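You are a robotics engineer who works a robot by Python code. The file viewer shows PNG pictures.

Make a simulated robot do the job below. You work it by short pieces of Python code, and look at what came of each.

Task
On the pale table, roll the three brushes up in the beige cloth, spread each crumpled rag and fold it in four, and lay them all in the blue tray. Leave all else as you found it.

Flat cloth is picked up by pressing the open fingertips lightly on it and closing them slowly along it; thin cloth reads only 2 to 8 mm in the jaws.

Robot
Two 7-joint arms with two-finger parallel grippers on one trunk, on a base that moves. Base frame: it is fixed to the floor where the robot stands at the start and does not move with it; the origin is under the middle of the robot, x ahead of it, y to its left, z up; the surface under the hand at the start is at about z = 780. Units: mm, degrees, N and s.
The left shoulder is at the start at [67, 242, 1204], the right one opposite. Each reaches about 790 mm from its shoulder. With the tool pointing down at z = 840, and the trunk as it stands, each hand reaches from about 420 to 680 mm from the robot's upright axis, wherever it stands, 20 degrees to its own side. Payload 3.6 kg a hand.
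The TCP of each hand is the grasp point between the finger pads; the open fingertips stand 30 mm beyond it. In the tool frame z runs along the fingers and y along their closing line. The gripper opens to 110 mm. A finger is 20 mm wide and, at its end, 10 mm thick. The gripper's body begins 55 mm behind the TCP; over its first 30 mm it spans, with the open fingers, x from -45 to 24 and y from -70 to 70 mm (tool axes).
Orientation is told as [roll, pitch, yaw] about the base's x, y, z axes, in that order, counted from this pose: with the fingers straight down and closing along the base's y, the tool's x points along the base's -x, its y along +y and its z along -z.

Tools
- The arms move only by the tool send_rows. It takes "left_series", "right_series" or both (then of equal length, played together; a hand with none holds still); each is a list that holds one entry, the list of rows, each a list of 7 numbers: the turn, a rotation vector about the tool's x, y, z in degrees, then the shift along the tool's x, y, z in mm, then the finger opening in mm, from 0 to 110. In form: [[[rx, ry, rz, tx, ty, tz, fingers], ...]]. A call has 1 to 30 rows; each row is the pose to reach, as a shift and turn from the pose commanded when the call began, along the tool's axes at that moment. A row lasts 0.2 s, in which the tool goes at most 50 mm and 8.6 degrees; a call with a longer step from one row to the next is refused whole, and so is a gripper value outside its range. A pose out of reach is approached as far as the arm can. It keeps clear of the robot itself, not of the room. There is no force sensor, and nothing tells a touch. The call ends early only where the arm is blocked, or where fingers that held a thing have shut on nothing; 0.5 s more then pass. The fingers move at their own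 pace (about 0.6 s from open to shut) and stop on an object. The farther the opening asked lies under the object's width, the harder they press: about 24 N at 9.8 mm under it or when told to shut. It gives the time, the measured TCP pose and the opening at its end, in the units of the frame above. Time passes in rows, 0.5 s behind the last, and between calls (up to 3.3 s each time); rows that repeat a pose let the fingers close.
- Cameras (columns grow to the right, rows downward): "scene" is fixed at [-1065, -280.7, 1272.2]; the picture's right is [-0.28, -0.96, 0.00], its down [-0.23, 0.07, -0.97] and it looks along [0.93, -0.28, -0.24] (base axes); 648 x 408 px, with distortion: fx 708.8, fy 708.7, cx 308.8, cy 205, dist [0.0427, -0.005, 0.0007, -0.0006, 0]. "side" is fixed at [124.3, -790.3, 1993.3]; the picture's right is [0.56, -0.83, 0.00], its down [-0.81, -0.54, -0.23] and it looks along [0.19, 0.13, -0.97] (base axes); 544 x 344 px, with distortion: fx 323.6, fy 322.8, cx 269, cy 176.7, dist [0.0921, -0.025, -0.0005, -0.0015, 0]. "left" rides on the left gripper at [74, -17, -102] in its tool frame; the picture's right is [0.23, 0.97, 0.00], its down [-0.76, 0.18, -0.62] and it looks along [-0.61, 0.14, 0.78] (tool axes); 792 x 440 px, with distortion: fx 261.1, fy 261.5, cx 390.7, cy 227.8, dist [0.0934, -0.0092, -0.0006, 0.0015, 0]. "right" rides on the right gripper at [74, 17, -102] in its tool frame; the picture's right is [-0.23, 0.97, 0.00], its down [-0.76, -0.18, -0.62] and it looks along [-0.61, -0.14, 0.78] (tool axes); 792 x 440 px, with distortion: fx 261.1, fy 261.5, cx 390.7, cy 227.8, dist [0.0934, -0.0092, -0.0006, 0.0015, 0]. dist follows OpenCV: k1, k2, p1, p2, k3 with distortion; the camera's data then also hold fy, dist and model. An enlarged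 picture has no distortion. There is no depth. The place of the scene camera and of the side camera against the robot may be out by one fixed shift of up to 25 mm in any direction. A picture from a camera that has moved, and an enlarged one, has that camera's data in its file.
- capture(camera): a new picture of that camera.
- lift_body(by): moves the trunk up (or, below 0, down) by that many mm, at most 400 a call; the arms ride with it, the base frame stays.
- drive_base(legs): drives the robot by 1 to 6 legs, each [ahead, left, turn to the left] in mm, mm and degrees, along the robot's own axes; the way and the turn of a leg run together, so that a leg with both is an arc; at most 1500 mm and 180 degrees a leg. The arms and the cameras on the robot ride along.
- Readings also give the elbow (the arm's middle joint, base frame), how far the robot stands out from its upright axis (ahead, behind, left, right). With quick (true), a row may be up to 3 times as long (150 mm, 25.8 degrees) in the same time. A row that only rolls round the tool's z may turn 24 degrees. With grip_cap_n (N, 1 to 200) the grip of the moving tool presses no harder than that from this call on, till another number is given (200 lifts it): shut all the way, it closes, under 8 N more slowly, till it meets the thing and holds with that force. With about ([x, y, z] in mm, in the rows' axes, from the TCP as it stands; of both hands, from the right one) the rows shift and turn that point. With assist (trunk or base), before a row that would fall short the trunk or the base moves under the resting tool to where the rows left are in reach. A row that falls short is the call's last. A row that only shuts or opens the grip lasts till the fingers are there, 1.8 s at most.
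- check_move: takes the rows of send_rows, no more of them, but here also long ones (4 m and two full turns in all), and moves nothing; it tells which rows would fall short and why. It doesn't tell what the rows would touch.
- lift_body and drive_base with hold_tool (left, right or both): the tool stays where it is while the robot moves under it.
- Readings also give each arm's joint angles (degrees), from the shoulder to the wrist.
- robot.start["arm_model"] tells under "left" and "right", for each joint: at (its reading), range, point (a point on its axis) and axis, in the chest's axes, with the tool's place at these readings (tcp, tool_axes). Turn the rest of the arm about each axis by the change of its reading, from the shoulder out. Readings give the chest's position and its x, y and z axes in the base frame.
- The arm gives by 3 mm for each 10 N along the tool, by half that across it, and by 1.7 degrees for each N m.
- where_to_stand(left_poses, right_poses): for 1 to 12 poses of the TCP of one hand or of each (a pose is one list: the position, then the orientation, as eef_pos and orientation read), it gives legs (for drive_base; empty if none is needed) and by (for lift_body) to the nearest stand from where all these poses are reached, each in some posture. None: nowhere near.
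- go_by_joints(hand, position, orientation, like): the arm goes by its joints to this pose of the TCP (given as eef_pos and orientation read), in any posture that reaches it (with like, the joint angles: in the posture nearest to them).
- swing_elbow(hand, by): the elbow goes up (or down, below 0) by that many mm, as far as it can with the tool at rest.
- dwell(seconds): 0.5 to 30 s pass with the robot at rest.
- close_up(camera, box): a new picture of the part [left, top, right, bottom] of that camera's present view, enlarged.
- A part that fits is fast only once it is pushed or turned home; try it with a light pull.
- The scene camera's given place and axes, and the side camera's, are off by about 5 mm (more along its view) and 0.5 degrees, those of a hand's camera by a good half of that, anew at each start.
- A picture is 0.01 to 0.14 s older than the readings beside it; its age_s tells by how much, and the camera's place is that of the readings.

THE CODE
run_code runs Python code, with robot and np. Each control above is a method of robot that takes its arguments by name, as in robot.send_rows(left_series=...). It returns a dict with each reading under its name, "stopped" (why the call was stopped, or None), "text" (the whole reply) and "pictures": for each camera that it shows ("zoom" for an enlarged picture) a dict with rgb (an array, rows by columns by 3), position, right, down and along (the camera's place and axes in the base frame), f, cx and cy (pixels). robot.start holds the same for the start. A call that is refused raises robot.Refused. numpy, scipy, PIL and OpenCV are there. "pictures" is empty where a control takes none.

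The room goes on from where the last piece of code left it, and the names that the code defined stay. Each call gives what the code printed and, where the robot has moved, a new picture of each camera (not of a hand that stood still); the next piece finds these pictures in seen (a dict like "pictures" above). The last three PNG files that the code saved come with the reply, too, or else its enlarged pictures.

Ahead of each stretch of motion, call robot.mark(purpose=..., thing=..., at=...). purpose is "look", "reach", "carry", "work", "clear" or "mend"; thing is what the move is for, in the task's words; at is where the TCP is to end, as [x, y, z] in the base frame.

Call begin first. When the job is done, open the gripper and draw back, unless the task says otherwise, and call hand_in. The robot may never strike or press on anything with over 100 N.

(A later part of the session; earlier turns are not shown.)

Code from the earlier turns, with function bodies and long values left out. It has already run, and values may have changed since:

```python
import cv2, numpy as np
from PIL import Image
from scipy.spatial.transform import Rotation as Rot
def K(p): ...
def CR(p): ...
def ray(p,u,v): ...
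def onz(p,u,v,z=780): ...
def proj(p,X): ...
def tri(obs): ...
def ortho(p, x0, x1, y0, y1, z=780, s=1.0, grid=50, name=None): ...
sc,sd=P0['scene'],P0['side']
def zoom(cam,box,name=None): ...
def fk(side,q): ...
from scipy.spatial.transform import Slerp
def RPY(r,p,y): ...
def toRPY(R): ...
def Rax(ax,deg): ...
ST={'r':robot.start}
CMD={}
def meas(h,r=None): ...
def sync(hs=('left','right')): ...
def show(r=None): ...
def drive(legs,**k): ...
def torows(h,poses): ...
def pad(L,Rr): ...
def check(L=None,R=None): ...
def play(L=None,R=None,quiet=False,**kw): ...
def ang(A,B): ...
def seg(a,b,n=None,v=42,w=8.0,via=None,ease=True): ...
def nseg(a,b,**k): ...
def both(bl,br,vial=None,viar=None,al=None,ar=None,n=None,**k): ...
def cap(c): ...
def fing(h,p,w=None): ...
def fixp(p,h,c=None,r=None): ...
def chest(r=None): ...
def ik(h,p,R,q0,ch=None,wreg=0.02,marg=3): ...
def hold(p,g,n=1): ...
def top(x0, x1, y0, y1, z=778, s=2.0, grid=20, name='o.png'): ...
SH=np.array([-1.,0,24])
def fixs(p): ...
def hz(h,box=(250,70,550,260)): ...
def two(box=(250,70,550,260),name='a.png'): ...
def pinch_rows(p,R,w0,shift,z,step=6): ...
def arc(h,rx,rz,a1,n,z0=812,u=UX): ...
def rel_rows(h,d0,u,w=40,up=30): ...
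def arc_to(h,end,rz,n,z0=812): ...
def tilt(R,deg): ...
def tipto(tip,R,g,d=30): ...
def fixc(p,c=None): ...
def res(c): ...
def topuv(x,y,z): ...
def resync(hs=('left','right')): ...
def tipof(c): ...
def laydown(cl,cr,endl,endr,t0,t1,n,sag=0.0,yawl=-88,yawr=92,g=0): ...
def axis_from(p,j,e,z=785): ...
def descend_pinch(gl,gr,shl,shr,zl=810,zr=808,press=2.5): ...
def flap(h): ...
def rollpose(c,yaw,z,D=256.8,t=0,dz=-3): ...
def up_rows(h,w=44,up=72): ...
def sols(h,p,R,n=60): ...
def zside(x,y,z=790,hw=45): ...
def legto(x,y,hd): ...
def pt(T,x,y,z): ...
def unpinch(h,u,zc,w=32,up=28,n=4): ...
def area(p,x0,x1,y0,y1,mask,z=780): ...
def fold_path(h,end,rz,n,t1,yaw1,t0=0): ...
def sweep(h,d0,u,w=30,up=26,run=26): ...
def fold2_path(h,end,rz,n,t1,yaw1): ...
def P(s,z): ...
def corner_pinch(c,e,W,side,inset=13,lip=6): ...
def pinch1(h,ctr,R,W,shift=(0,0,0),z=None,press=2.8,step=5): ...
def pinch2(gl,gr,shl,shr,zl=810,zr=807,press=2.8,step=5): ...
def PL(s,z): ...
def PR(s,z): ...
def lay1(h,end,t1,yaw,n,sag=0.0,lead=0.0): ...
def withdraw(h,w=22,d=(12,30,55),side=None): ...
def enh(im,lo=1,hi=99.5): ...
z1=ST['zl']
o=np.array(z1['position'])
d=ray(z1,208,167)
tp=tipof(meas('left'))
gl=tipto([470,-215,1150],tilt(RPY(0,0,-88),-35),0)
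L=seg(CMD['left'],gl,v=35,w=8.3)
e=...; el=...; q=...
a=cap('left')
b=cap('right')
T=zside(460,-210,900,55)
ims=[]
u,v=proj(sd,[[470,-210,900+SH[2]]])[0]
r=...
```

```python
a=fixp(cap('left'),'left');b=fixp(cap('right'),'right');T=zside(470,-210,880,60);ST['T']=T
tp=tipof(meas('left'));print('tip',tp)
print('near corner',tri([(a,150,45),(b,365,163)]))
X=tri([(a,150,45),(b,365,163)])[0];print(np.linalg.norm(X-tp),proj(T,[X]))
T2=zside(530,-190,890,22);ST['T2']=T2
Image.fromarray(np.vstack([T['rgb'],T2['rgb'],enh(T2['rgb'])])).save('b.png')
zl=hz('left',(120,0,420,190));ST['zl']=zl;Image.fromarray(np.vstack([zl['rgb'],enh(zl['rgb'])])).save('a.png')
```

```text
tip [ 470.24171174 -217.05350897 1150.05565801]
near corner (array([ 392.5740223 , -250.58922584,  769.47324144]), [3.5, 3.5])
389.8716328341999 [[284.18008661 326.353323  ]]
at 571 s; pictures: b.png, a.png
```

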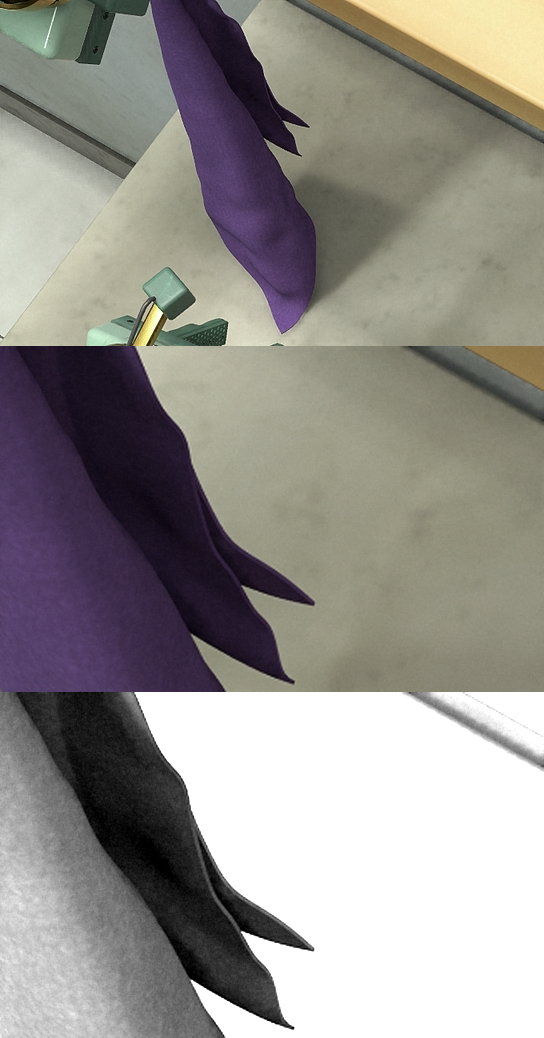

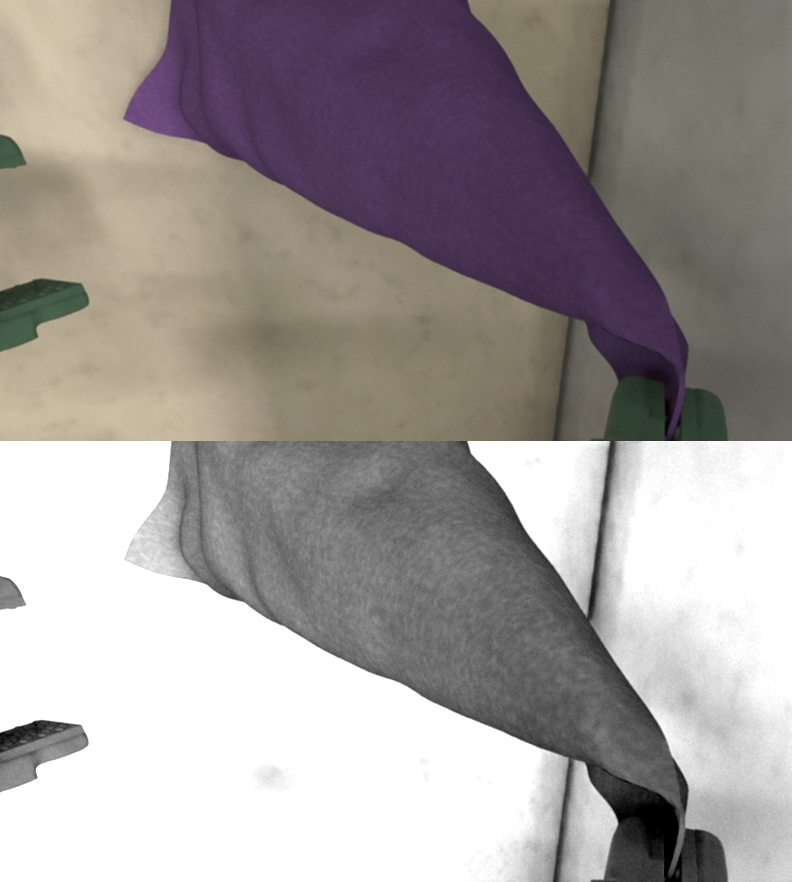

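```python
T2=ST['T2'];o=np.array(T2['position'])
def bylen(p,u,v,c,Ln):
    o=np.array(p['position']);d=ray(p,u,v);b=d@(c-o);disc=b*b-(np.sum((c-o)**2)-Ln**2);return o+d*(b+np.sqrt(disc))
for Ln in(260,270,280):
    print(Ln,bylen(T2,294,682-346,tp,Ln).round(),bylen(T2,315,603-346,tp,Ln).round())
for th in(50,60):
  for yw in (92,80):
    Rr=Rax([0,0,1],yw-92)@Rax([1,0,0],th)@RPY(0,0,92)
    g=tipto([510,-310,915],Rr,36)
    S=seg(CMD['right'],g,via=[CMD['right'][0]+[40,-90,40]])
    q=np.array(ST['r']['right_joint angles'])
    for x in S: q,e,el=ik('right',x[0],x[1],q)
    print(th,yw,len(S),q.round(),round(e,1),el.round()); check(None,S)
```

```text
260 [ 491. -228.  891.] [ 514. -219.  894.]
270 [ 494. -223.  881.] [ 518. -214.  884.]
280 [ 498. -218.  871.] [ 521. -209.  875.]
50 92 17 [ 67.  19. -50.  49. 124. -89. -51.] 0.0 [ 233. -562. 1071.]
every row is in reach
50 80 18 [ 61.  25. -48.  65. 112. -76. -38.] 0.0 [ 210. -592. 1047.]
every row is in reach
60 92 18 [ 65.  19. -48.  43. 133. -88. -61.] 0.0 [ 229. -560. 1062.]
every row is in reach
60 80 19 [ 57.  25. -46.  63. 121. -71. -50.] 0.0 [ 199. -597. 1034.]
every row is in reach
at 571 s; pictures: scene, side
```

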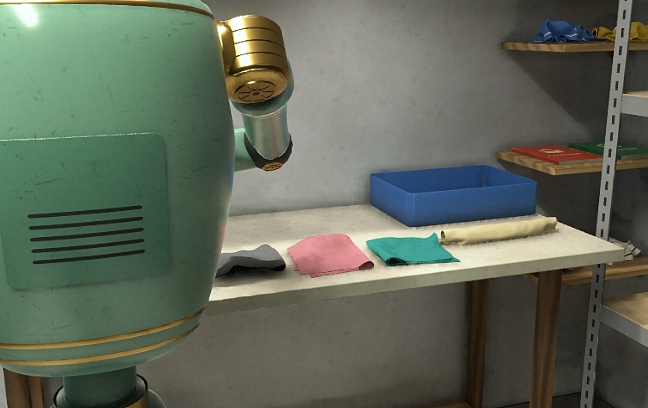

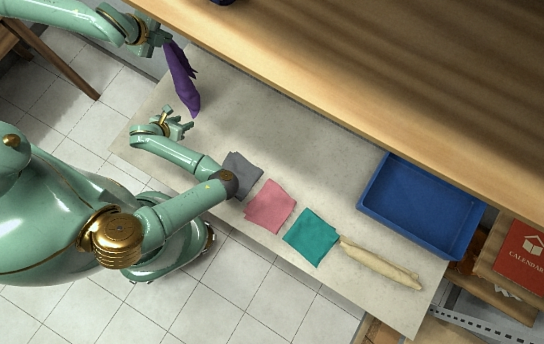

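```python
Rr=Rax([1,0,0],55)@RPY(0,0,92)
g=tipto([510,-285,922],Rr,32)
S=seg(CMD['right'],g,via=[CMD['right'][0]+[40,-90,30],g[0]+[-20,-55,15]],w=8.4)
print(len(S),[tipof(x).round().tolist() for x in S[::3]])
r=check(None,S)
if 'every row' in r['text']:
    robot.mark(purpose='reach',thing='purple rag',at=g[0].round().tolist())
    play(None,S)
    z=hz('right',(230,30,550,240));ST['zr']=z;Image.fromarray(z['rgb']).save('a.png')
    T2=zside(510,-230,890,30);ST['T2']=T2;Image.fromarray(T2['rgb']).save('b.png')
```

```text
17 [[347.0, -282.0, 870.0], [367.0, -313.0, 880.0], [396.0, -330.0, 892.0], [432.0, -335.0, 906.0], [472.0, -324.0, 918.0], [506.0, -293.0, 923.0]]
every row is in reach
t 575.3 stopped None base [-115.1, -254.1, 2.4] chest [-68.5, -250.0, 1208.6]
  left [452.9, -217.3, 1174.8] [35.1, -0.1, -88.0] w 1.9 q [142.0, 4.4, -126.3, 88.5, 120.2, -64.7, 4.6] elb [177.1, 1.1, 1413.0] cmd [ 452.8 -215.5 1174.6]
  right [510.6, -310.4, 939.4] [-2.5, -55.2, 93.1] w 32.7 q [67.4, 17.3, -50.6, 47.0, 128.0, -85.6, -54.6] elb [235.0, -552.0, 1070.0] cmd [ 510.  -309.6  939.2]
at 575 s; pictures: scene, right, side, a.png, b.png
```

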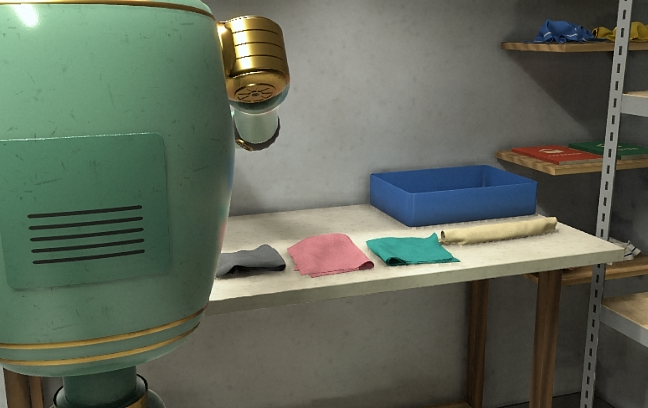

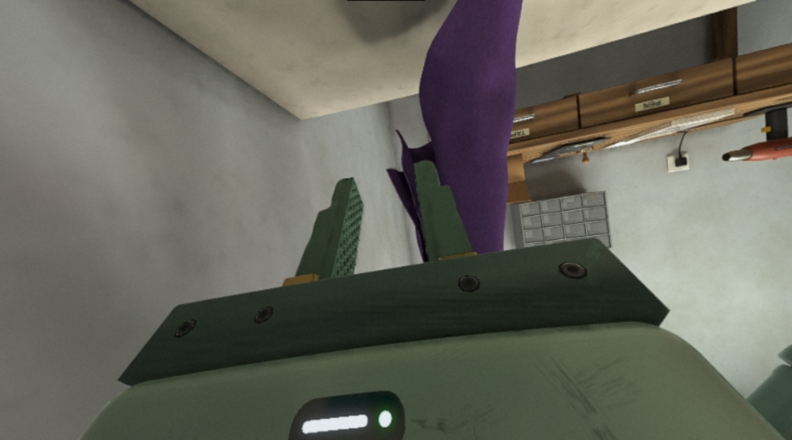

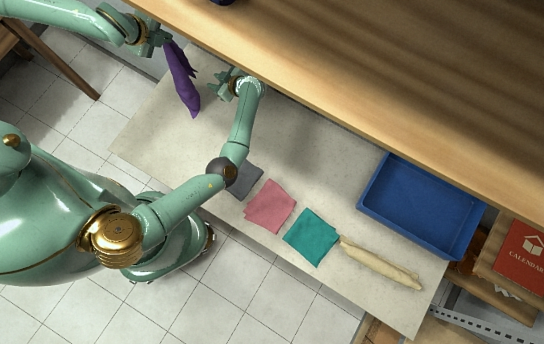

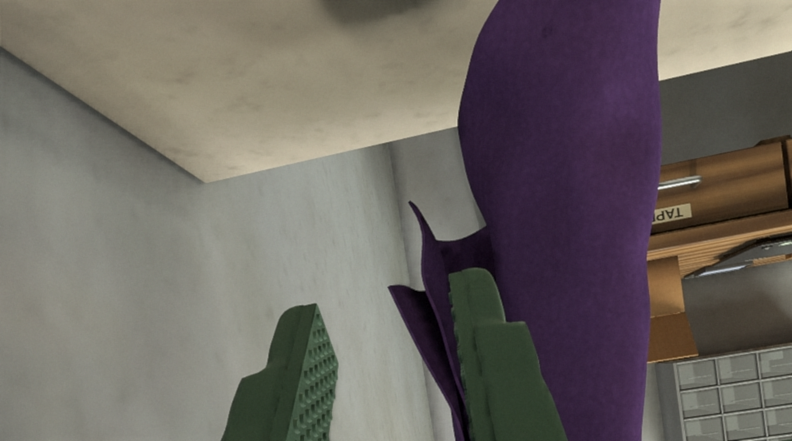

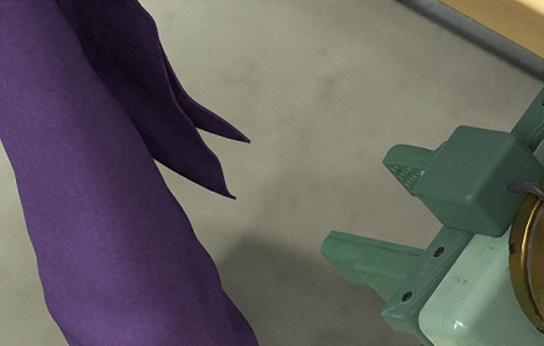

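```python
z=ST['zr'];T2=ST['T2']
B=tri([(z,410,202),(T2,235,197)]);Kc=tri([(z,389,287),(T2,250,141)]);print(B,Kc)
print(np.linalg.norm(B[0]-tp),np.linalg.norm(Kc[0]-tp))
m=meas('right');ft=[tipof(m)+m[1][:,1]*s*m[2]/2 for s in(1,-1)];print(ft,proj(z,ft),proj(T2,ft))
z2=hz('right',(360,110,470,230));ST['z2']=z2
T3=zside(510,-215,890,16);ST['T3']=T3
Image.fromarray(np.vstack([z2['rgb'],enh(z2['rgb'])])).save('a.png')
Image.fromarray(np.vstack([T3['rgb'],enh(T3['rgb'])])).resize((816,1038),Image.LANCZOS).save('b.png')
```

```text
(array([ 501.87217571, -215.35454884,  871.14531718]), [1.7, 1.7]) (array([ 514.32371042, -221.82461761,  901.99290025]), [1.5, 1.5])
280.70331479347936 251.9942814324835
[array([ 494.23352582, -286.05279708,  921.88786897]), array([ 526.91793711, -285.45563851,  922.70190854])] [[452.80344668 311.16297671]
 [330.54096509 336.15398769]] [[342.72193555 231.70865397]
 [390.87899262 166.93520703]]
at 575 s; pictures: a.png, b.png
```

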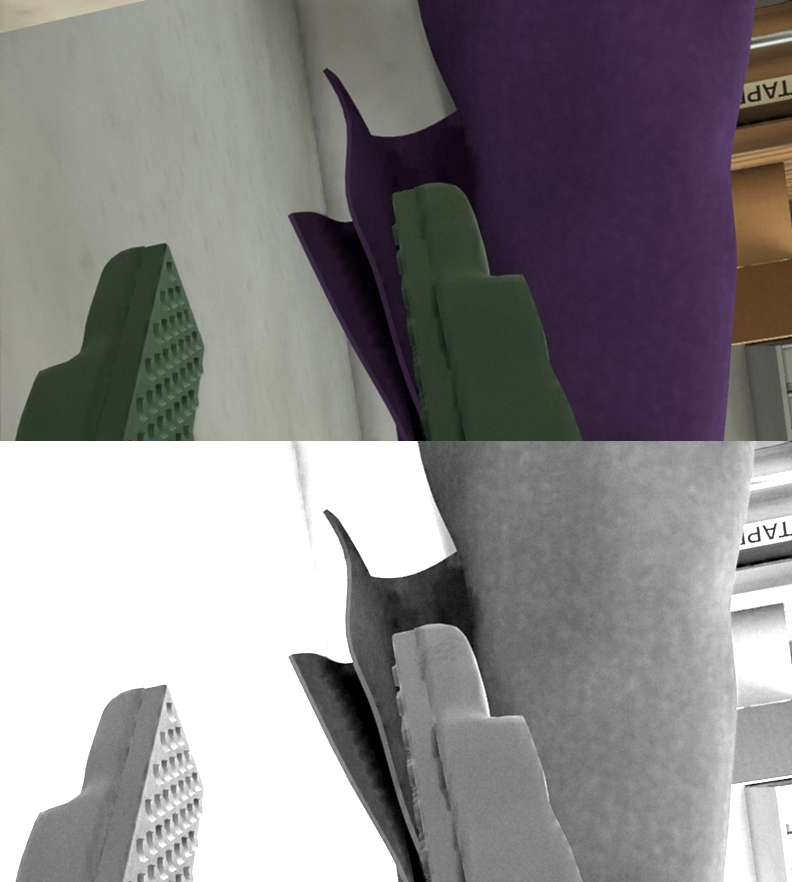

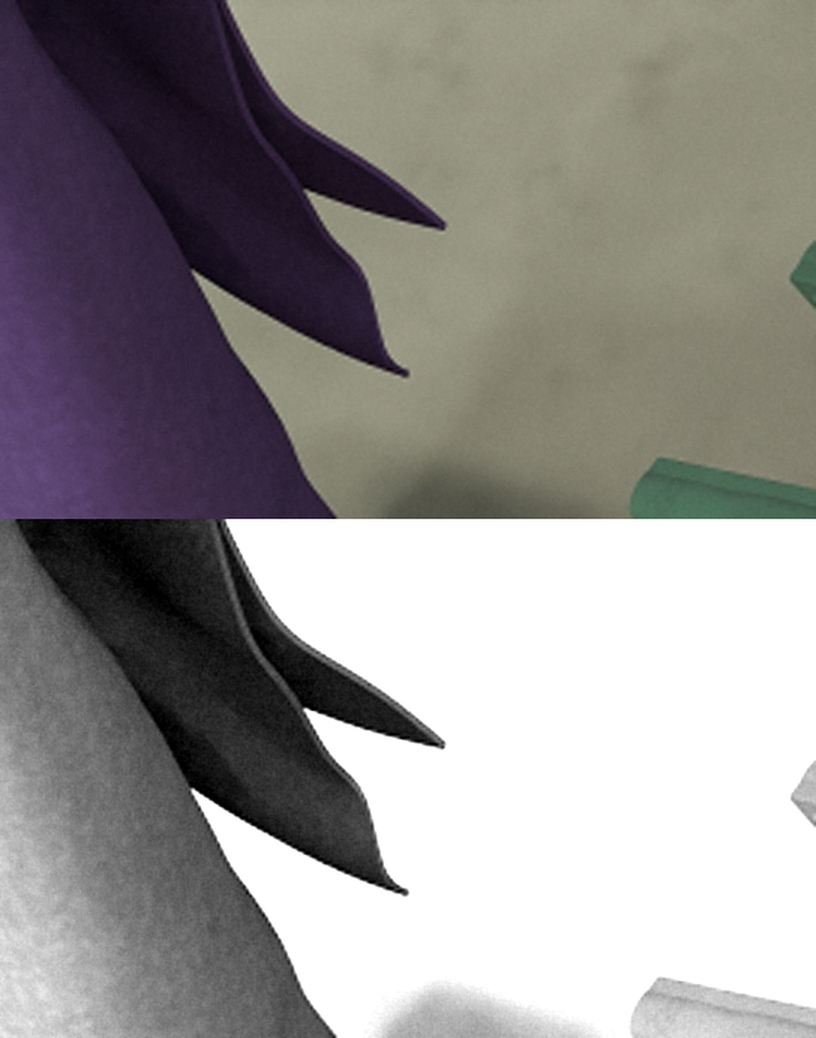

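```python
z2=ST['z2']
def ony(p,u,v,y):
    o=np.array(p['position']);d=ray(p,u,v);return o+d*(y-o[1])/d[1]
print('near wing edge',[ony(z2,*uv,-215).round().tolist() for uv in[(326,69),(347,130),(347,200),(375,290),(410,400)]])
for y in(-195,-175):print('near wing low',y,[ony(z2,*uv,y).round().tolist() for uv in[(372,135),(420,133),(457,110)]])
print('far wing',[ony(z2,*uv,-220).round().tolist() for uv in[(290,214),(345,310),(398,430)]],ony(z2,350,222,-190).round())
for y in(-225,-250):print('body',y,[ony(z2,*uv,y).round().tolist() for uv in[(420,0),(457,110),(475,200)]])
print('finger tips',[ony(z2,*uv,-292).round().tolist() for uv in[(166,244),(393,192)]])
print(ST['z2']['position'])
```

```text
near wing edge [[504.0, -215.0, 871.0], [501.0, -215.0, 885.0], [503.0, -215.0, 900.0], [500.0, -215.0, 921.0], [497.0, -215.0, 946.0]]
near wing low -195 [[496.0, -195.0, 883.0], [485.0, -195.0, 884.0], [475.0, -195.0, 881.0]]
near wing low -175 [[496.0, -175.0, 878.0], [484.0, -175.0, 880.0], [474.0, -175.0, 876.0]]
far wing [[516.0, -220.0, 902.0], [507.0, -220.0, 924.0], [500.0, -220.0, 952.0]] [ 505. -190.  901.]
body -225 [[482.0, -225.0, 864.0], [478.0, -225.0, 888.0], [477.0, -225.0, 907.0]]
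body -250 [[483.0, -250.0, 873.0], [480.0, -250.0, 894.0], [479.0, -250.0, 910.0]]
finger tips [[528.0, -292.0, 915.0], [494.0, -292.0, 913.0]]
[ 494.72308991 -435.21311724  937.17945662]
at 575 s; pictures: none, as the robot has not moved
```

```python
for th,yw in((75,6),(70,6),(65,4)):
    Rw=Rax([0,0,1],yw)@Rax([1,0,0],th)@RPY(0,0,90)
    gw=tipto([501,-195,884],Rw,18); gp=[gw[0]-Rw[:,2]*42,Rw,18]
    S=seg(CMD['right'],gp,v=25)
    q=np.array(ST['r']['right_joint angles'])
    for x in S+[gw]: q,e,el=ik('right',x[0],x[1],q)
    print(th,len(S),q.round(),round(e,1),el.round(),'cam',(gw[0]+Rw@[100,17,-102]).round())
    r=check(None,S+[gw])
    if 'every row' in r['text']: break
robot.mark(purpose='reach',thing='purple rag',at=gw[0].round().tolist())
play(None,S)
z2=hz('right',(330,100,460,240));ST['z2']=z2
T3=zside(505,-220,890,18);ST['T3']=T3
Image.fromarray(z2['rgb']).save('a.png');Image.fromarray(T3['rgb']).resize((816,519),Image.LANCZOS).save('b.png')
```

```text
75 3 [ 68.  -2. -42.  11. 141. -89. -82.] 17.7 [ 240. -447. 1074.] cam [ 500. -349.  822.]
right hand would fall short: row 3, 4 (row 3: the arm is stretched; short by 20.0 mm and 7.0 degrees; the last pose is in reach with the trunk moved by -100.0 mm; with assist the robot looks for a place from which the rows are in reach)
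70 3 [ 70.  -3. -46.  11. 140. -88. -80.] 12.8 [ 243. -444. 1081.] cam [ 501. -354.  835.]
right hand would fall short: row 3, 4 (row 3: the arm is stretched; short by 14.0 mm and 4.0 degrees; the last pose is in reach with the trunk moved by -100.0 mm; with assist the robot looks for a place from which the rows are in reach)
65 3 [ 71.  -3. -46.  11. 135. -86. -77.] 4.1 [ 245. -441. 1088.] cam [ 495. -358.  849.]
right hand would fall short: row 4 (row 4: the arm is stretched; short by 16.0 mm and 0.0 degrees; the last pose is in reach with the trunk moved by -100.0 mm; with assist the robot looks for a place from which the rows are in reach)
t 576.4 stopped None base [-115.1, -254.1, 2.4] chest [-68.7, -250.7, 1208.5]
  left [452.8, -217.9, 1174.9] [35.1, -0.1, -88.0] w 1.9 q [142.0, 4.4, -126.3, 88.5, 120.2, -64.7, 4.6] elb [177.1, 1.1, 1413.0] cmd [ 452.8 -215.5 1174.6]
  right [505.7, -261.6, 914.4] [0.0, -65.3, 93.9] w 17.8 q [68.5, 4.4, -44.3, 23.8, 134.4, -90.3, -69.5] elb [242.9, -485.0, 1073.0] cmd [ 505.6 -260.1  914.4]
at 577 s; pictures: scene, right, side, a.png, b.png
```

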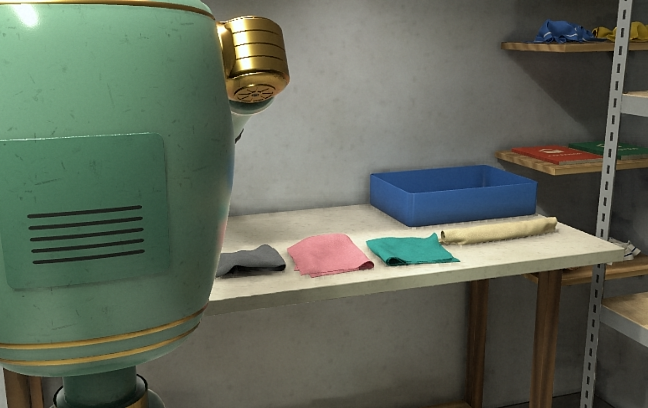

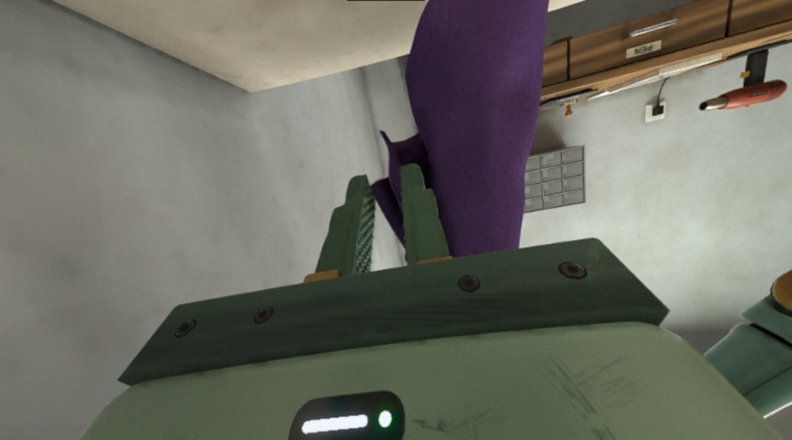

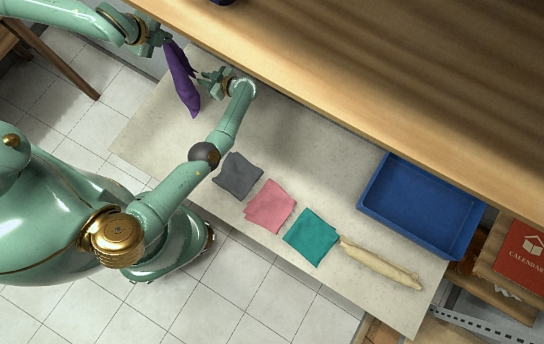

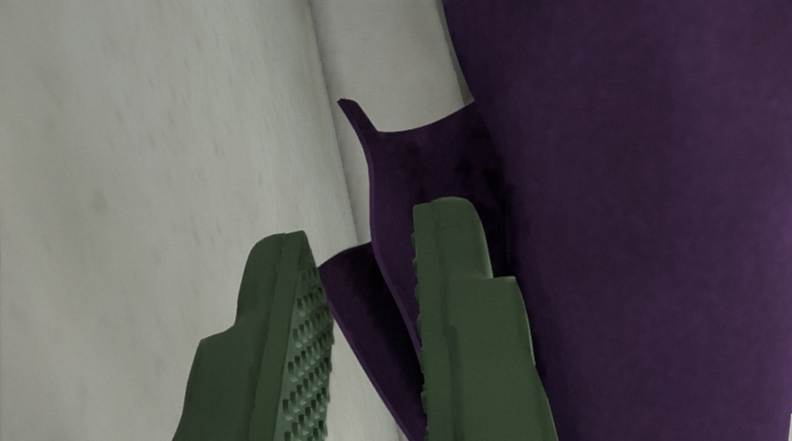

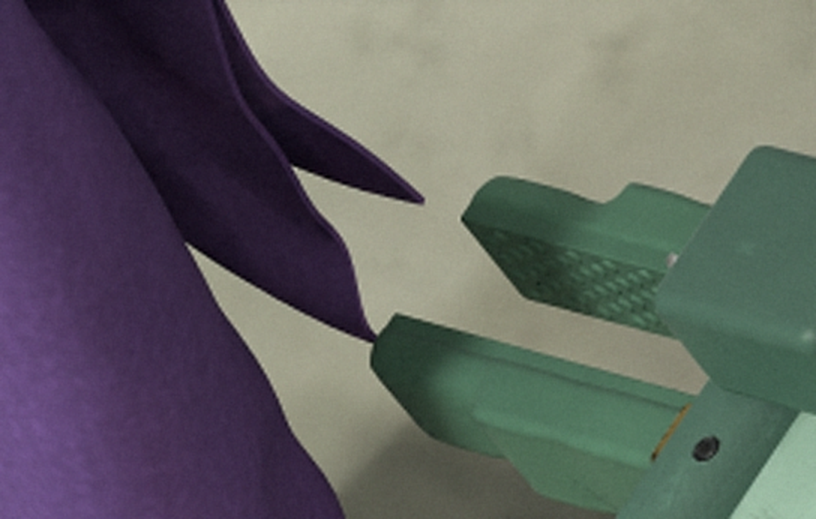

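```python
z2=ST['z2'];T3=ST['T3'];k=544/816
print('B',tri([(z2,340,100),(T3,378*k,343*k)]),'K',tri([(z2,319,267),(T3,425*k,202*k)]))
print('far tip bottom',tri([(z2,303,231),(T3,524*k,296*k)]),'far tip top',tri([(z2,333,325),(T3,462*k,217*k)]))
m=meas('right')
for sx in(10,-10):
    print([ (tipof(m)+m[1][:,1]*s*m[2]/2+m[1][:,0]*sx).round(1).tolist() for s in(1,-1)])
print([ony(z2,*uv,-215).round().tolist() for uv in[(340,100),(368,160),(372,240),(410,340)]])
for y in(-195,-175):print('near wing low',y,[ony(z2,*uv,y).round().tolist() for uv in[(380,132),(430,123),(474,101)]])
for th,yw in((68,-4),(65,-3),(65,-6)):
    Rw=Rax([0,0,1],yw)@Rax([1,0,0],th)@RPY(0,0,90)
    gw=tipto([500,-196,882],Rw,17); check(None,seg(CMD['right'],gw,n=3))
```

```text
B (array([ 501.38868558, -215.10964939,  869.74662074]), [3.0, 3.0]) K (array([ 513.40047217, -222.51056533,  899.99285605]), [1.0, 1.0])
far tip bottom (array([ 512.03248842, -241.95616438,  892.42092867]), [1.4, 1.4]) far tip top (array([ 511.46763026, -234.25185078,  909.80807832]), [1.4, 1.4])
[[495.3, -239.2, 892.8], [513.0, -238.0, 892.8]]
[[494.7, -230.8, 910.9], [512.4, -229.6, 910.9]]
[[504.0, -215.0, 871.0], [501.0, -215.0, 883.0], [504.0, -215.0, 898.0], [500.0, -215.0, 919.0]]
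near wing low -195 [[498.0, -195.0, 876.0], [487.0, -195.0, 877.0], [477.0, -195.0, 874.0]]
near wing low -175 [[498.0, -175.0, 875.0], [486.0, -175.0, 875.0], [475.0, -175.0, 873.0]]
every row is in reach
every row is in reach
every row is in reach
at 577 s; pictures: scene, side
```

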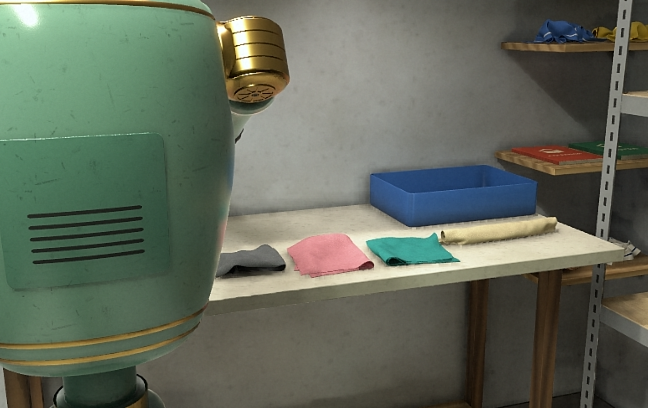

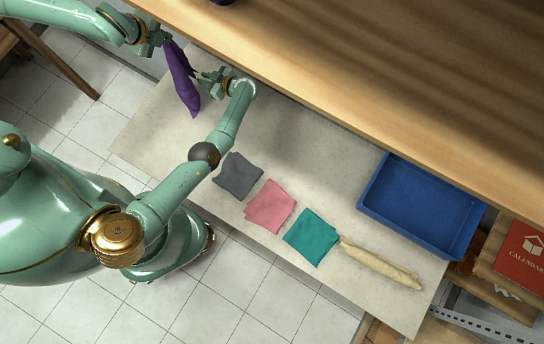

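```python
Rw=Rax([0,0,1],-3.5)@Rax([1,0,0],68)@RPY(0,0,90)
gw=tipto([500.5,-193,879.5],Rw,17.8)
S=seg(CMD['right'],gw,n=4,via=[gw[0]+[0,-28,3]])
r=check(None,S)
if 'every row' in r['text']:
    robot.mark(purpose='reach',thing='purple rag',at=gw[0].round().tolist())
    play(None,S)
    z2=hz('right',(330,110,460,250));ST['z2']=z2
    T3=zside(505,-210,890,18);ST['T3']=T3
    Image.fromarray(z2['rgb']).save('a.png');Image.fromarray(T3['rgb']).resize((816,519),Image.LANCZOS).save('b.png')
```

```text
every row is in reach
t 577.8 stopped None base [-115.1, -254.1, 2.4] chest [-68.6, -250.0, 1208.5]
  left [453.0, -217.1, 1174.7] [35.1, -0.1, -88.0] w 1.9 q [142.0, 4.4, -126.3, 88.5, 120.2, -64.7, 4.6] elb [177.1, 1.1, 1413.0] cmd [ 452.8 -215.5 1174.6]
  right [499.0, -221.2, 891.3] [-0.4, -68.0, 86.9] w 17.8 q [60.4, 4.8, -44.3, 35.9, 127.8, -73.5, -69.5] elb [222.1, -486.9, 1035.1] cmd [ 498.8 -220.8  890.7]
at 578 s; pictures: scene, right, side, a.png, b.png
```

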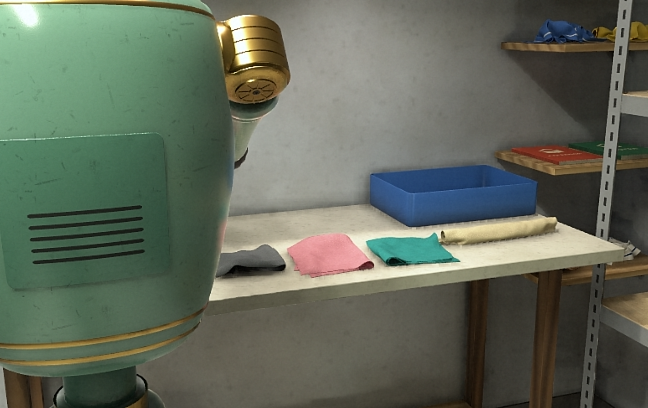

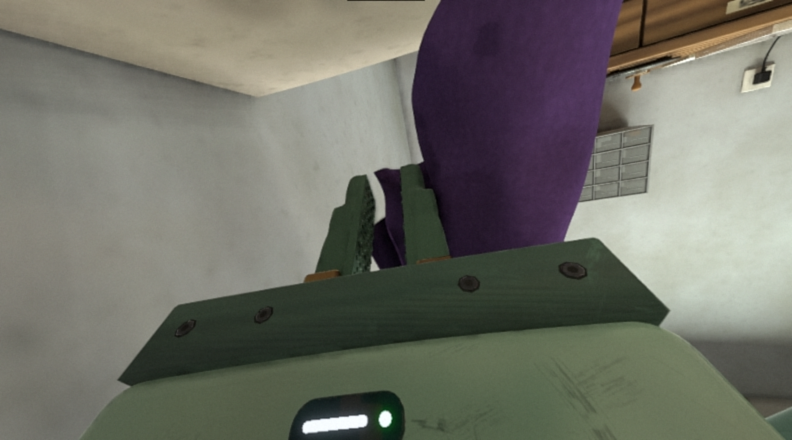

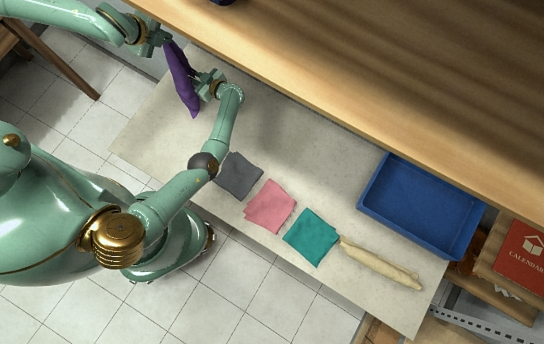

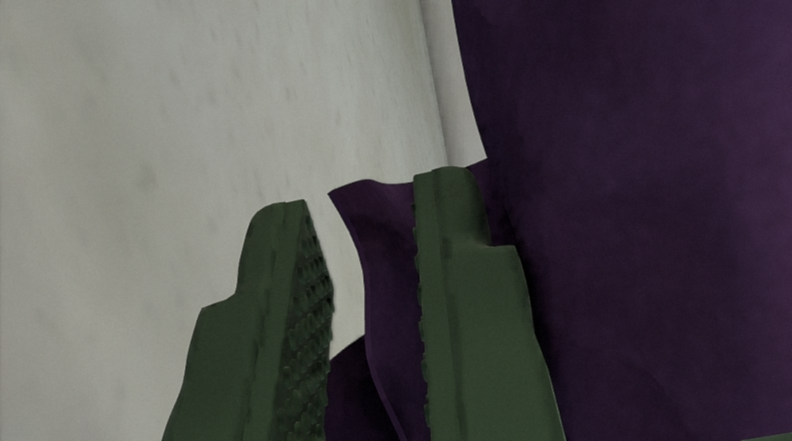

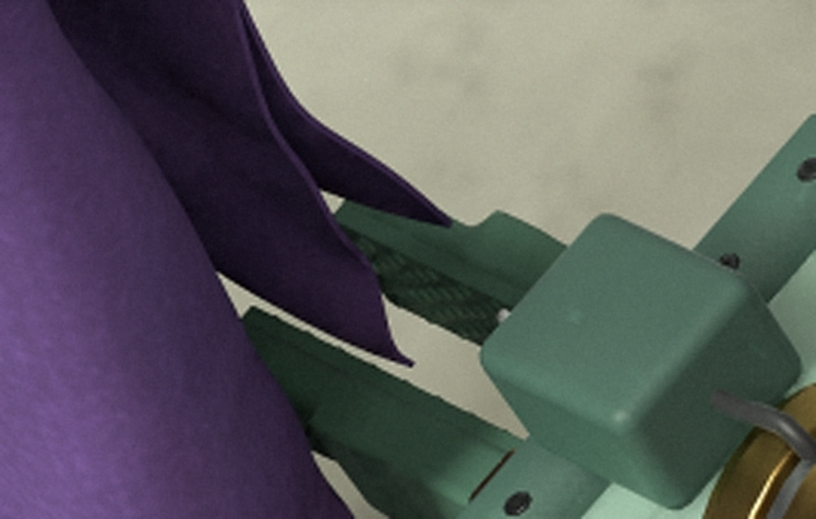

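```python
p=gw[0]+[0,3,1]
play(None,[[p,Rw,8],[p,Rw,0],[p,Rw,0]])
z2=hz('right',(330,110,460,250));T3=zside(505,-210,890,18)
Image.fromarray(z2['rgb']).save('a.png');Image.fromarray(T3['rgb']).resize((816,519),Image.LANCZOS).save('b.png')
print(np.linalg.norm(tipof(meas('left'))-tipof(meas('right'))))
```

```text
t 578.5 stopped None base [-115.1, -254.1, 2.4] chest [-68.6, -250.2, 1208.5]
  left [452.9, -217.3, 1174.7] [35.1, -0.1, -88.0] w 1.9 q [142.0, 4.4, -126.3, 88.5, 120.2, -64.7, 4.6] elb [177.1, 1.1, 1413.0] cmd [ 452.8 -215.5 1174.6]
  right [499.2, -218.7, 891.8] [-0.3, -68.1, 86.7] w 1.9 q [60.6, 4.4, -44.3, 35.6, 127.7, -73.3, -69.5] elb [222.2, -485.0, 1035.1] cmd [ 498.8 -217.8  891.7]
272.52698037042467
at 579 s; pictures: scene, right, side, a.png, b.png
```

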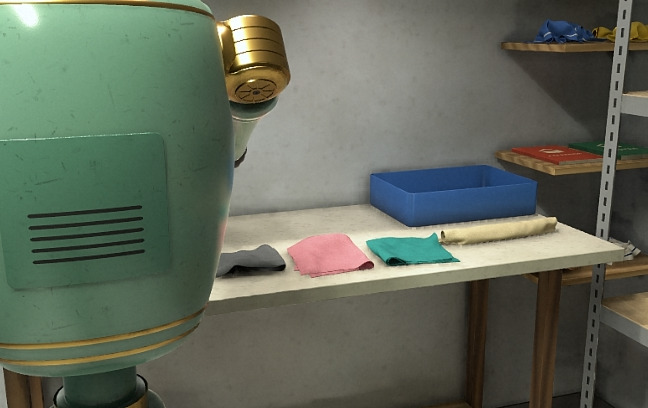

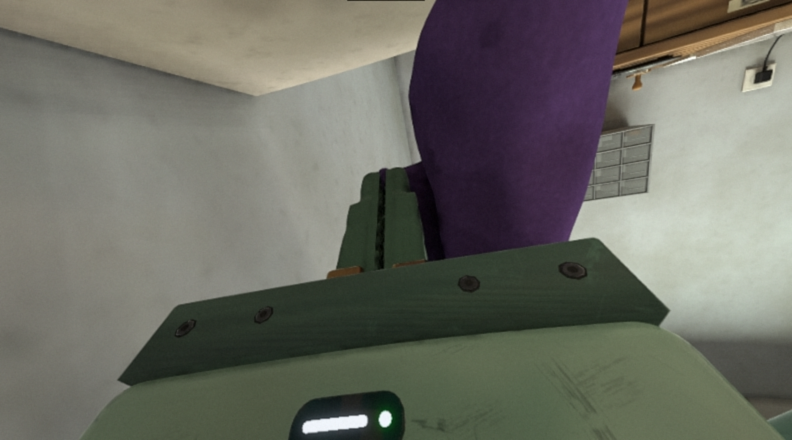

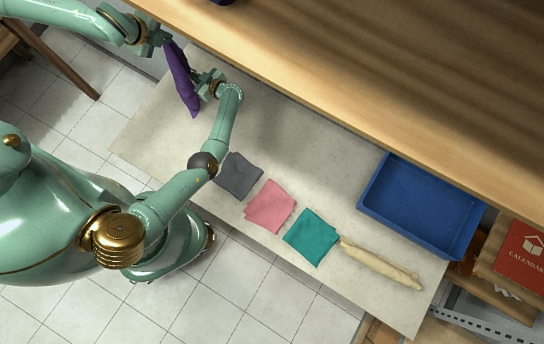

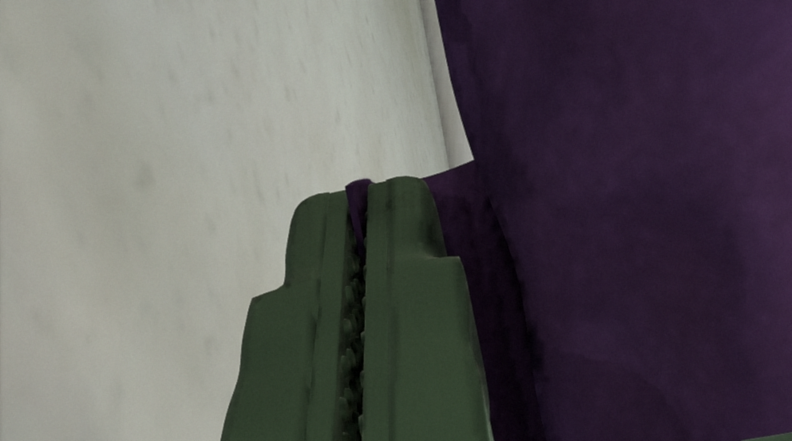

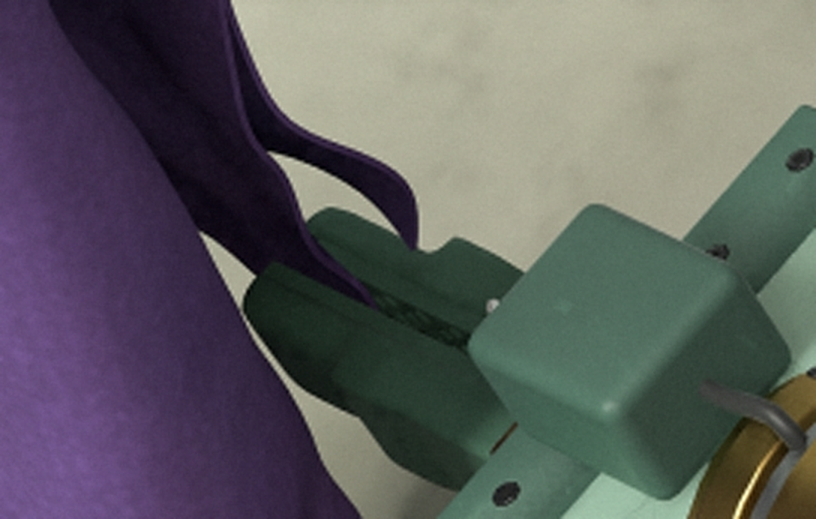

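```python
al,ar=tipof(CMD['left']),tipof(CMD['right'])
Rl1=tilt(RPY(0,0,-215),-18);Rr1=tilt(RPY(0,0,92),-18)
el_,er_=np.array([486,-152,1075.]),np.array([496,-408,1075.])
n=18
sL=Slerp([0,1],Rot.from_matrix([CMD['left'][1],Rl1]));sR=Slerp([0,1],Rot.from_matrix([CMD['right'][1],Rr1]))
w_=np.ones(n);w_[0]=w_[-1]=.6;L=[];R=[]
d0=ar-al;d1=er_-el_
for s in np.minimum(np.cumsum(w_)/w_.sum(),1):
    pl=al+(el_-al)*s
    d=d0*(1-s)+d1*s;d=d/np.linalg.norm(d)*(np.linalg.norm(d0)*(1-s)+np.linalg.norm(d1)*s-22*np.sin(np.pi*s))
    L.append(tipto(pl,sL(s).as_matrix(),0));R.append(tipto(pl+d,sR(s).as_matrix(),0))
print([np.linalg.norm(tipof(a)-tipof(b)).round() for a,b in zip(L,R)])
print([tipof(b).round().tolist() for b in R[::3]], ang(CMD['left'][1],L[0][1]),ang(L[3][1],L[4][1]))
r=check(L,R)
ql=np.array(ST['r']['left_joint angles']);qr=np.array(ST['r']['right_joint angles'])
for a,b in zip(L,R):
    ql,e1,e1l=ik('left',a[0],a[1],ql);qr,e2,e2l=ik('right',b[0],b[1],qr)
print(ql.round(),e1l.round(),qr.round(),e2l.round())
L2,R2=laydown(L[-1],R[-1],[200,-152,792],[208,-408,790],-18,-5,13,yawl=-215)
for a,b in zip(L2,R2):
    ql,e1,e1l=ik('left',a[0],a[1],ql);qr,e2,e2l=ik('right',b[0],b[1],qr)
    print(ql.round(),round(e1,1),e1l.round(),qr.round(),round(e2,1),e2l.round())
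```

```text
[np.float64(269.0), np.float64(265.0), np.float64(260.0), np.float64(256.0), np.float64(252.0), np.float64(248.0), np.float64(246.0), np.float64(244.0), np.float64(242.0), np.float64(242.0), np.float64(242.0), np.float64(243.0), np.float64(244.0), np.float64(246.0), np.float64(249.0), np.float64(251.0), np.float64(254.0), np.float64(256.0)]
[[501.0, -197.0, 880.0], [504.0, -242.0, 884.0], [506.0, -300.0, 903.0], [505.0, -358.0, 947.0], [501.0, -395.0, 1005.0], [497.0, -407.0, 1055.0]] 4.452094466419832 7.420157444033036
every row is in reach
[ 118.   17. -107.   78.  122.  -89. -131.] [ 230.   65. 1304.] [  98.   32.  -76.   85.  112. -114.   -2.] [ 244. -622. 1214.]
[ 117.   18. -108.   82.  121.  -87. -129.] 0.0 [ 229.   72. 1302.] [  96.   34.  -77.   89.  112. -113.    0.] 0.0 [ 240. -630. 1208.]
[ 117.   20. -109.   88.  118.  -85. -125.] 0.0 [ 228.   83. 1297.] [  94.   36.  -78.   95.  111. -112.    4.] 0.0 [ 233. -643. 1198.]
[ 116.   21. -111.   94.  116.  -83. -121.] 0.0 [ 227.   91. 1291.] [  92.   39.  -79.  101.  110. -111.    7.] 0.0 [ 227. -654. 1187.]
[ 115.   22. -112.  100.  113.  -81. -117.] 0.0 [ 227.   97. 1284.] [  90.   41.  -80.  106.  108. -110.   10.] 0.0 [ 220. -663. 1176.]
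[ 113.   23. -114.  104.  109.  -80. -113.] 0.0 [ 227.  101. 1276.] [  87.   42.  -82.  111.  106. -108.   12.] 0.0 [ 213. -670. 1165.]
[ 112.   24. -115.  109.  106.  -78. -109.] 0.0 [ 228.  104. 1267.] [  84.   44.  -83.  115.  103. -107.   15.] 0.0 [ 206. -676. 1154.]
[ 110.   24. -117.  112.  102.  -77. -105.] 0.0 [ 230.  105. 1255.] [  81.   45.  -84.  119.  100. -106.   17.] 0.0 [ 200. -681. 1142.]
[ 107.   24. -119.  115.   98.  -76. -101.] 0.0 [ 232.  104. 1242.] [  78.   46.  -86.  122.   96. -104.   19.] 0.0 [ 193. -685. 1129.]
[ 104.   23. -120.  118.   94.  -75.  -97.] 0.0 [ 234.  103. 1227.] [  75.   46.  -88.  125.   93. -103.   21.] 0.0 [ 185. -688. 1116.]
[ 101.   23. -122.  120.   89.  -75.  -92.] 0.0 [ 236.  100. 1210.] [  71.   47.  -90.  127.   88. -102.   23.] 0.0 [ 178. -690. 1102.]
[  98.   22. -124.  121.   85.  -75.  -88.] 0.0 [ 237.   97. 1191.] [  67.   47.  -92.  128.   84. -101.   25.] 0.0 [ 170. -691. 1088.]
[  94.   21. -125.  122.   80.  -75.  -85.] 0.0 [ 236.   93. 1170.] [ 63.  47. -94. 129.  79. -99.  26.] 0.0 [ 161. -691. 1073.]
[  92.   21. -126.  122.   78.  -75.  -83.] 0.0 [ 236.   91. 1158.] [ 61.  47. -95. 129.  76. -99.  27.] 0.0 [ 156. -691. 1065.]
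at 579 s; pictures: scene, side
```

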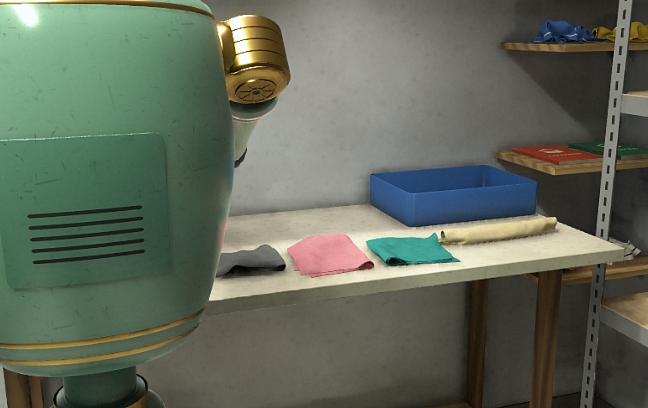

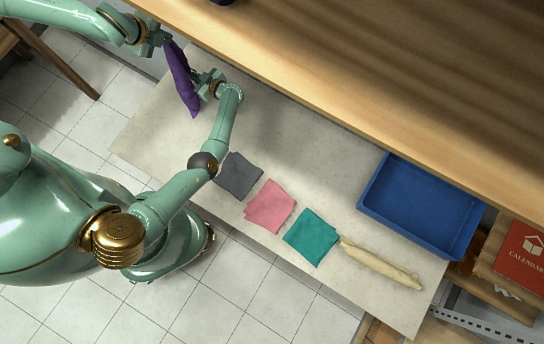

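```python
er_=np.array([496,-402,1075.]);L=[];R=[];d1=er_-el_
for s in np.minimum(np.cumsum(w_)/w_.sum(),1):
    pl=al+(el_-al)*s
    d=d0*(1-s)+d1*s;d=d/np.linalg.norm(d)*(np.linalg.norm(d0)*(1-s)+np.linalg.norm(d1)*s-22*np.sin(np.pi*s))
    L.append(tipto(pl,sL(s).as_matrix(),0));R.append(tipto(pl+d,sR(s).as_matrix(),0))
robot.mark(purpose='work',thing='purple rag',at=R[-1][0].round().tolist())
play(L,R)
```

```text
t 582.7 stopped None base [-115.1, -254.1, 2.4] chest [-68.7, -250.0, 1208.5]
  left [477.1, -153.4, 1103.7] [-10.9, 14.3, 143.8] w 1.9 q [116.7, 16.8, -105.5, 77.6, 121.2, -89.9, -130.4] elb [230.9, 66.1, 1300.0] cmd [ 476.7 -152.3 1103.5]
  right [486.7, -403.6, 1103.4] [-18.2, 0.0, 92.0] w 1.9 q [98.4, 31.8, -77.1, 85.2, 112.1, -112.7, -1.5] elb [244.0, -621.0, 1218.0] cmd [ 486.7 -402.3 1103.5]
at 583 s; pictures: scene, right, left, side
```

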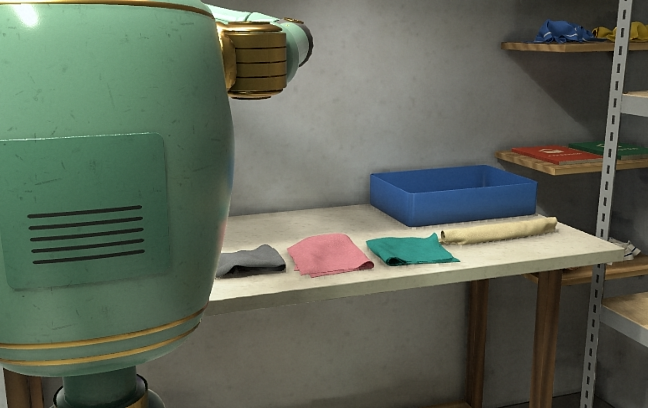

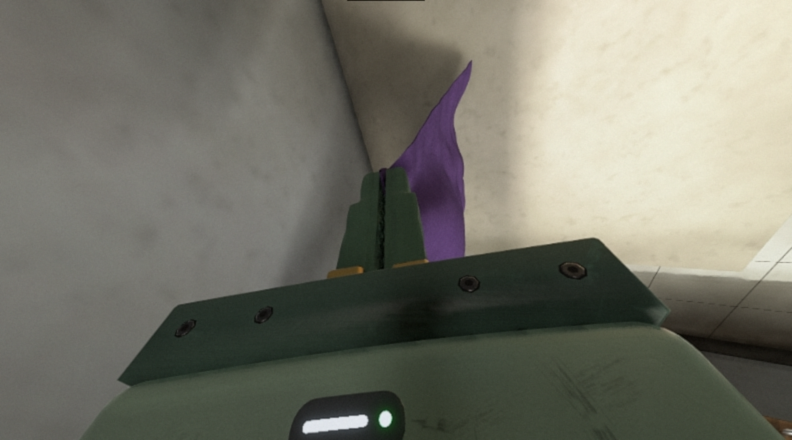

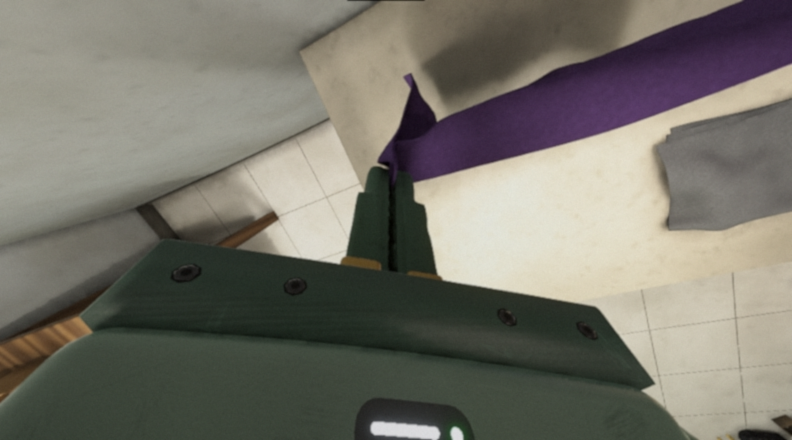

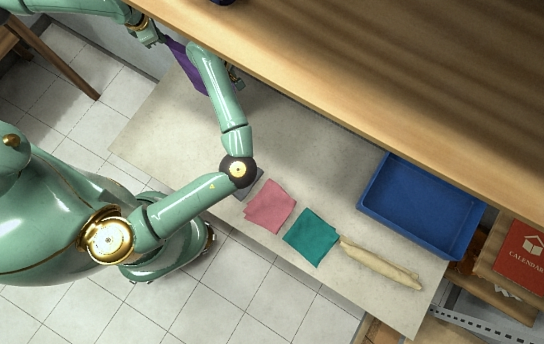

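```python
a=cap('left');b=cap('right')
Image.fromarray(np.vstack([a['rgb'],b['rgb']])).save('a.png')
T=zside(490,-280,930,75);ST['T']=T;Image.fromarray(T['rgb']).resize((1088,690),Image.LANCZOS).save('b.png')
```

```text
at 585 s; pictures: a.png, b.png
```

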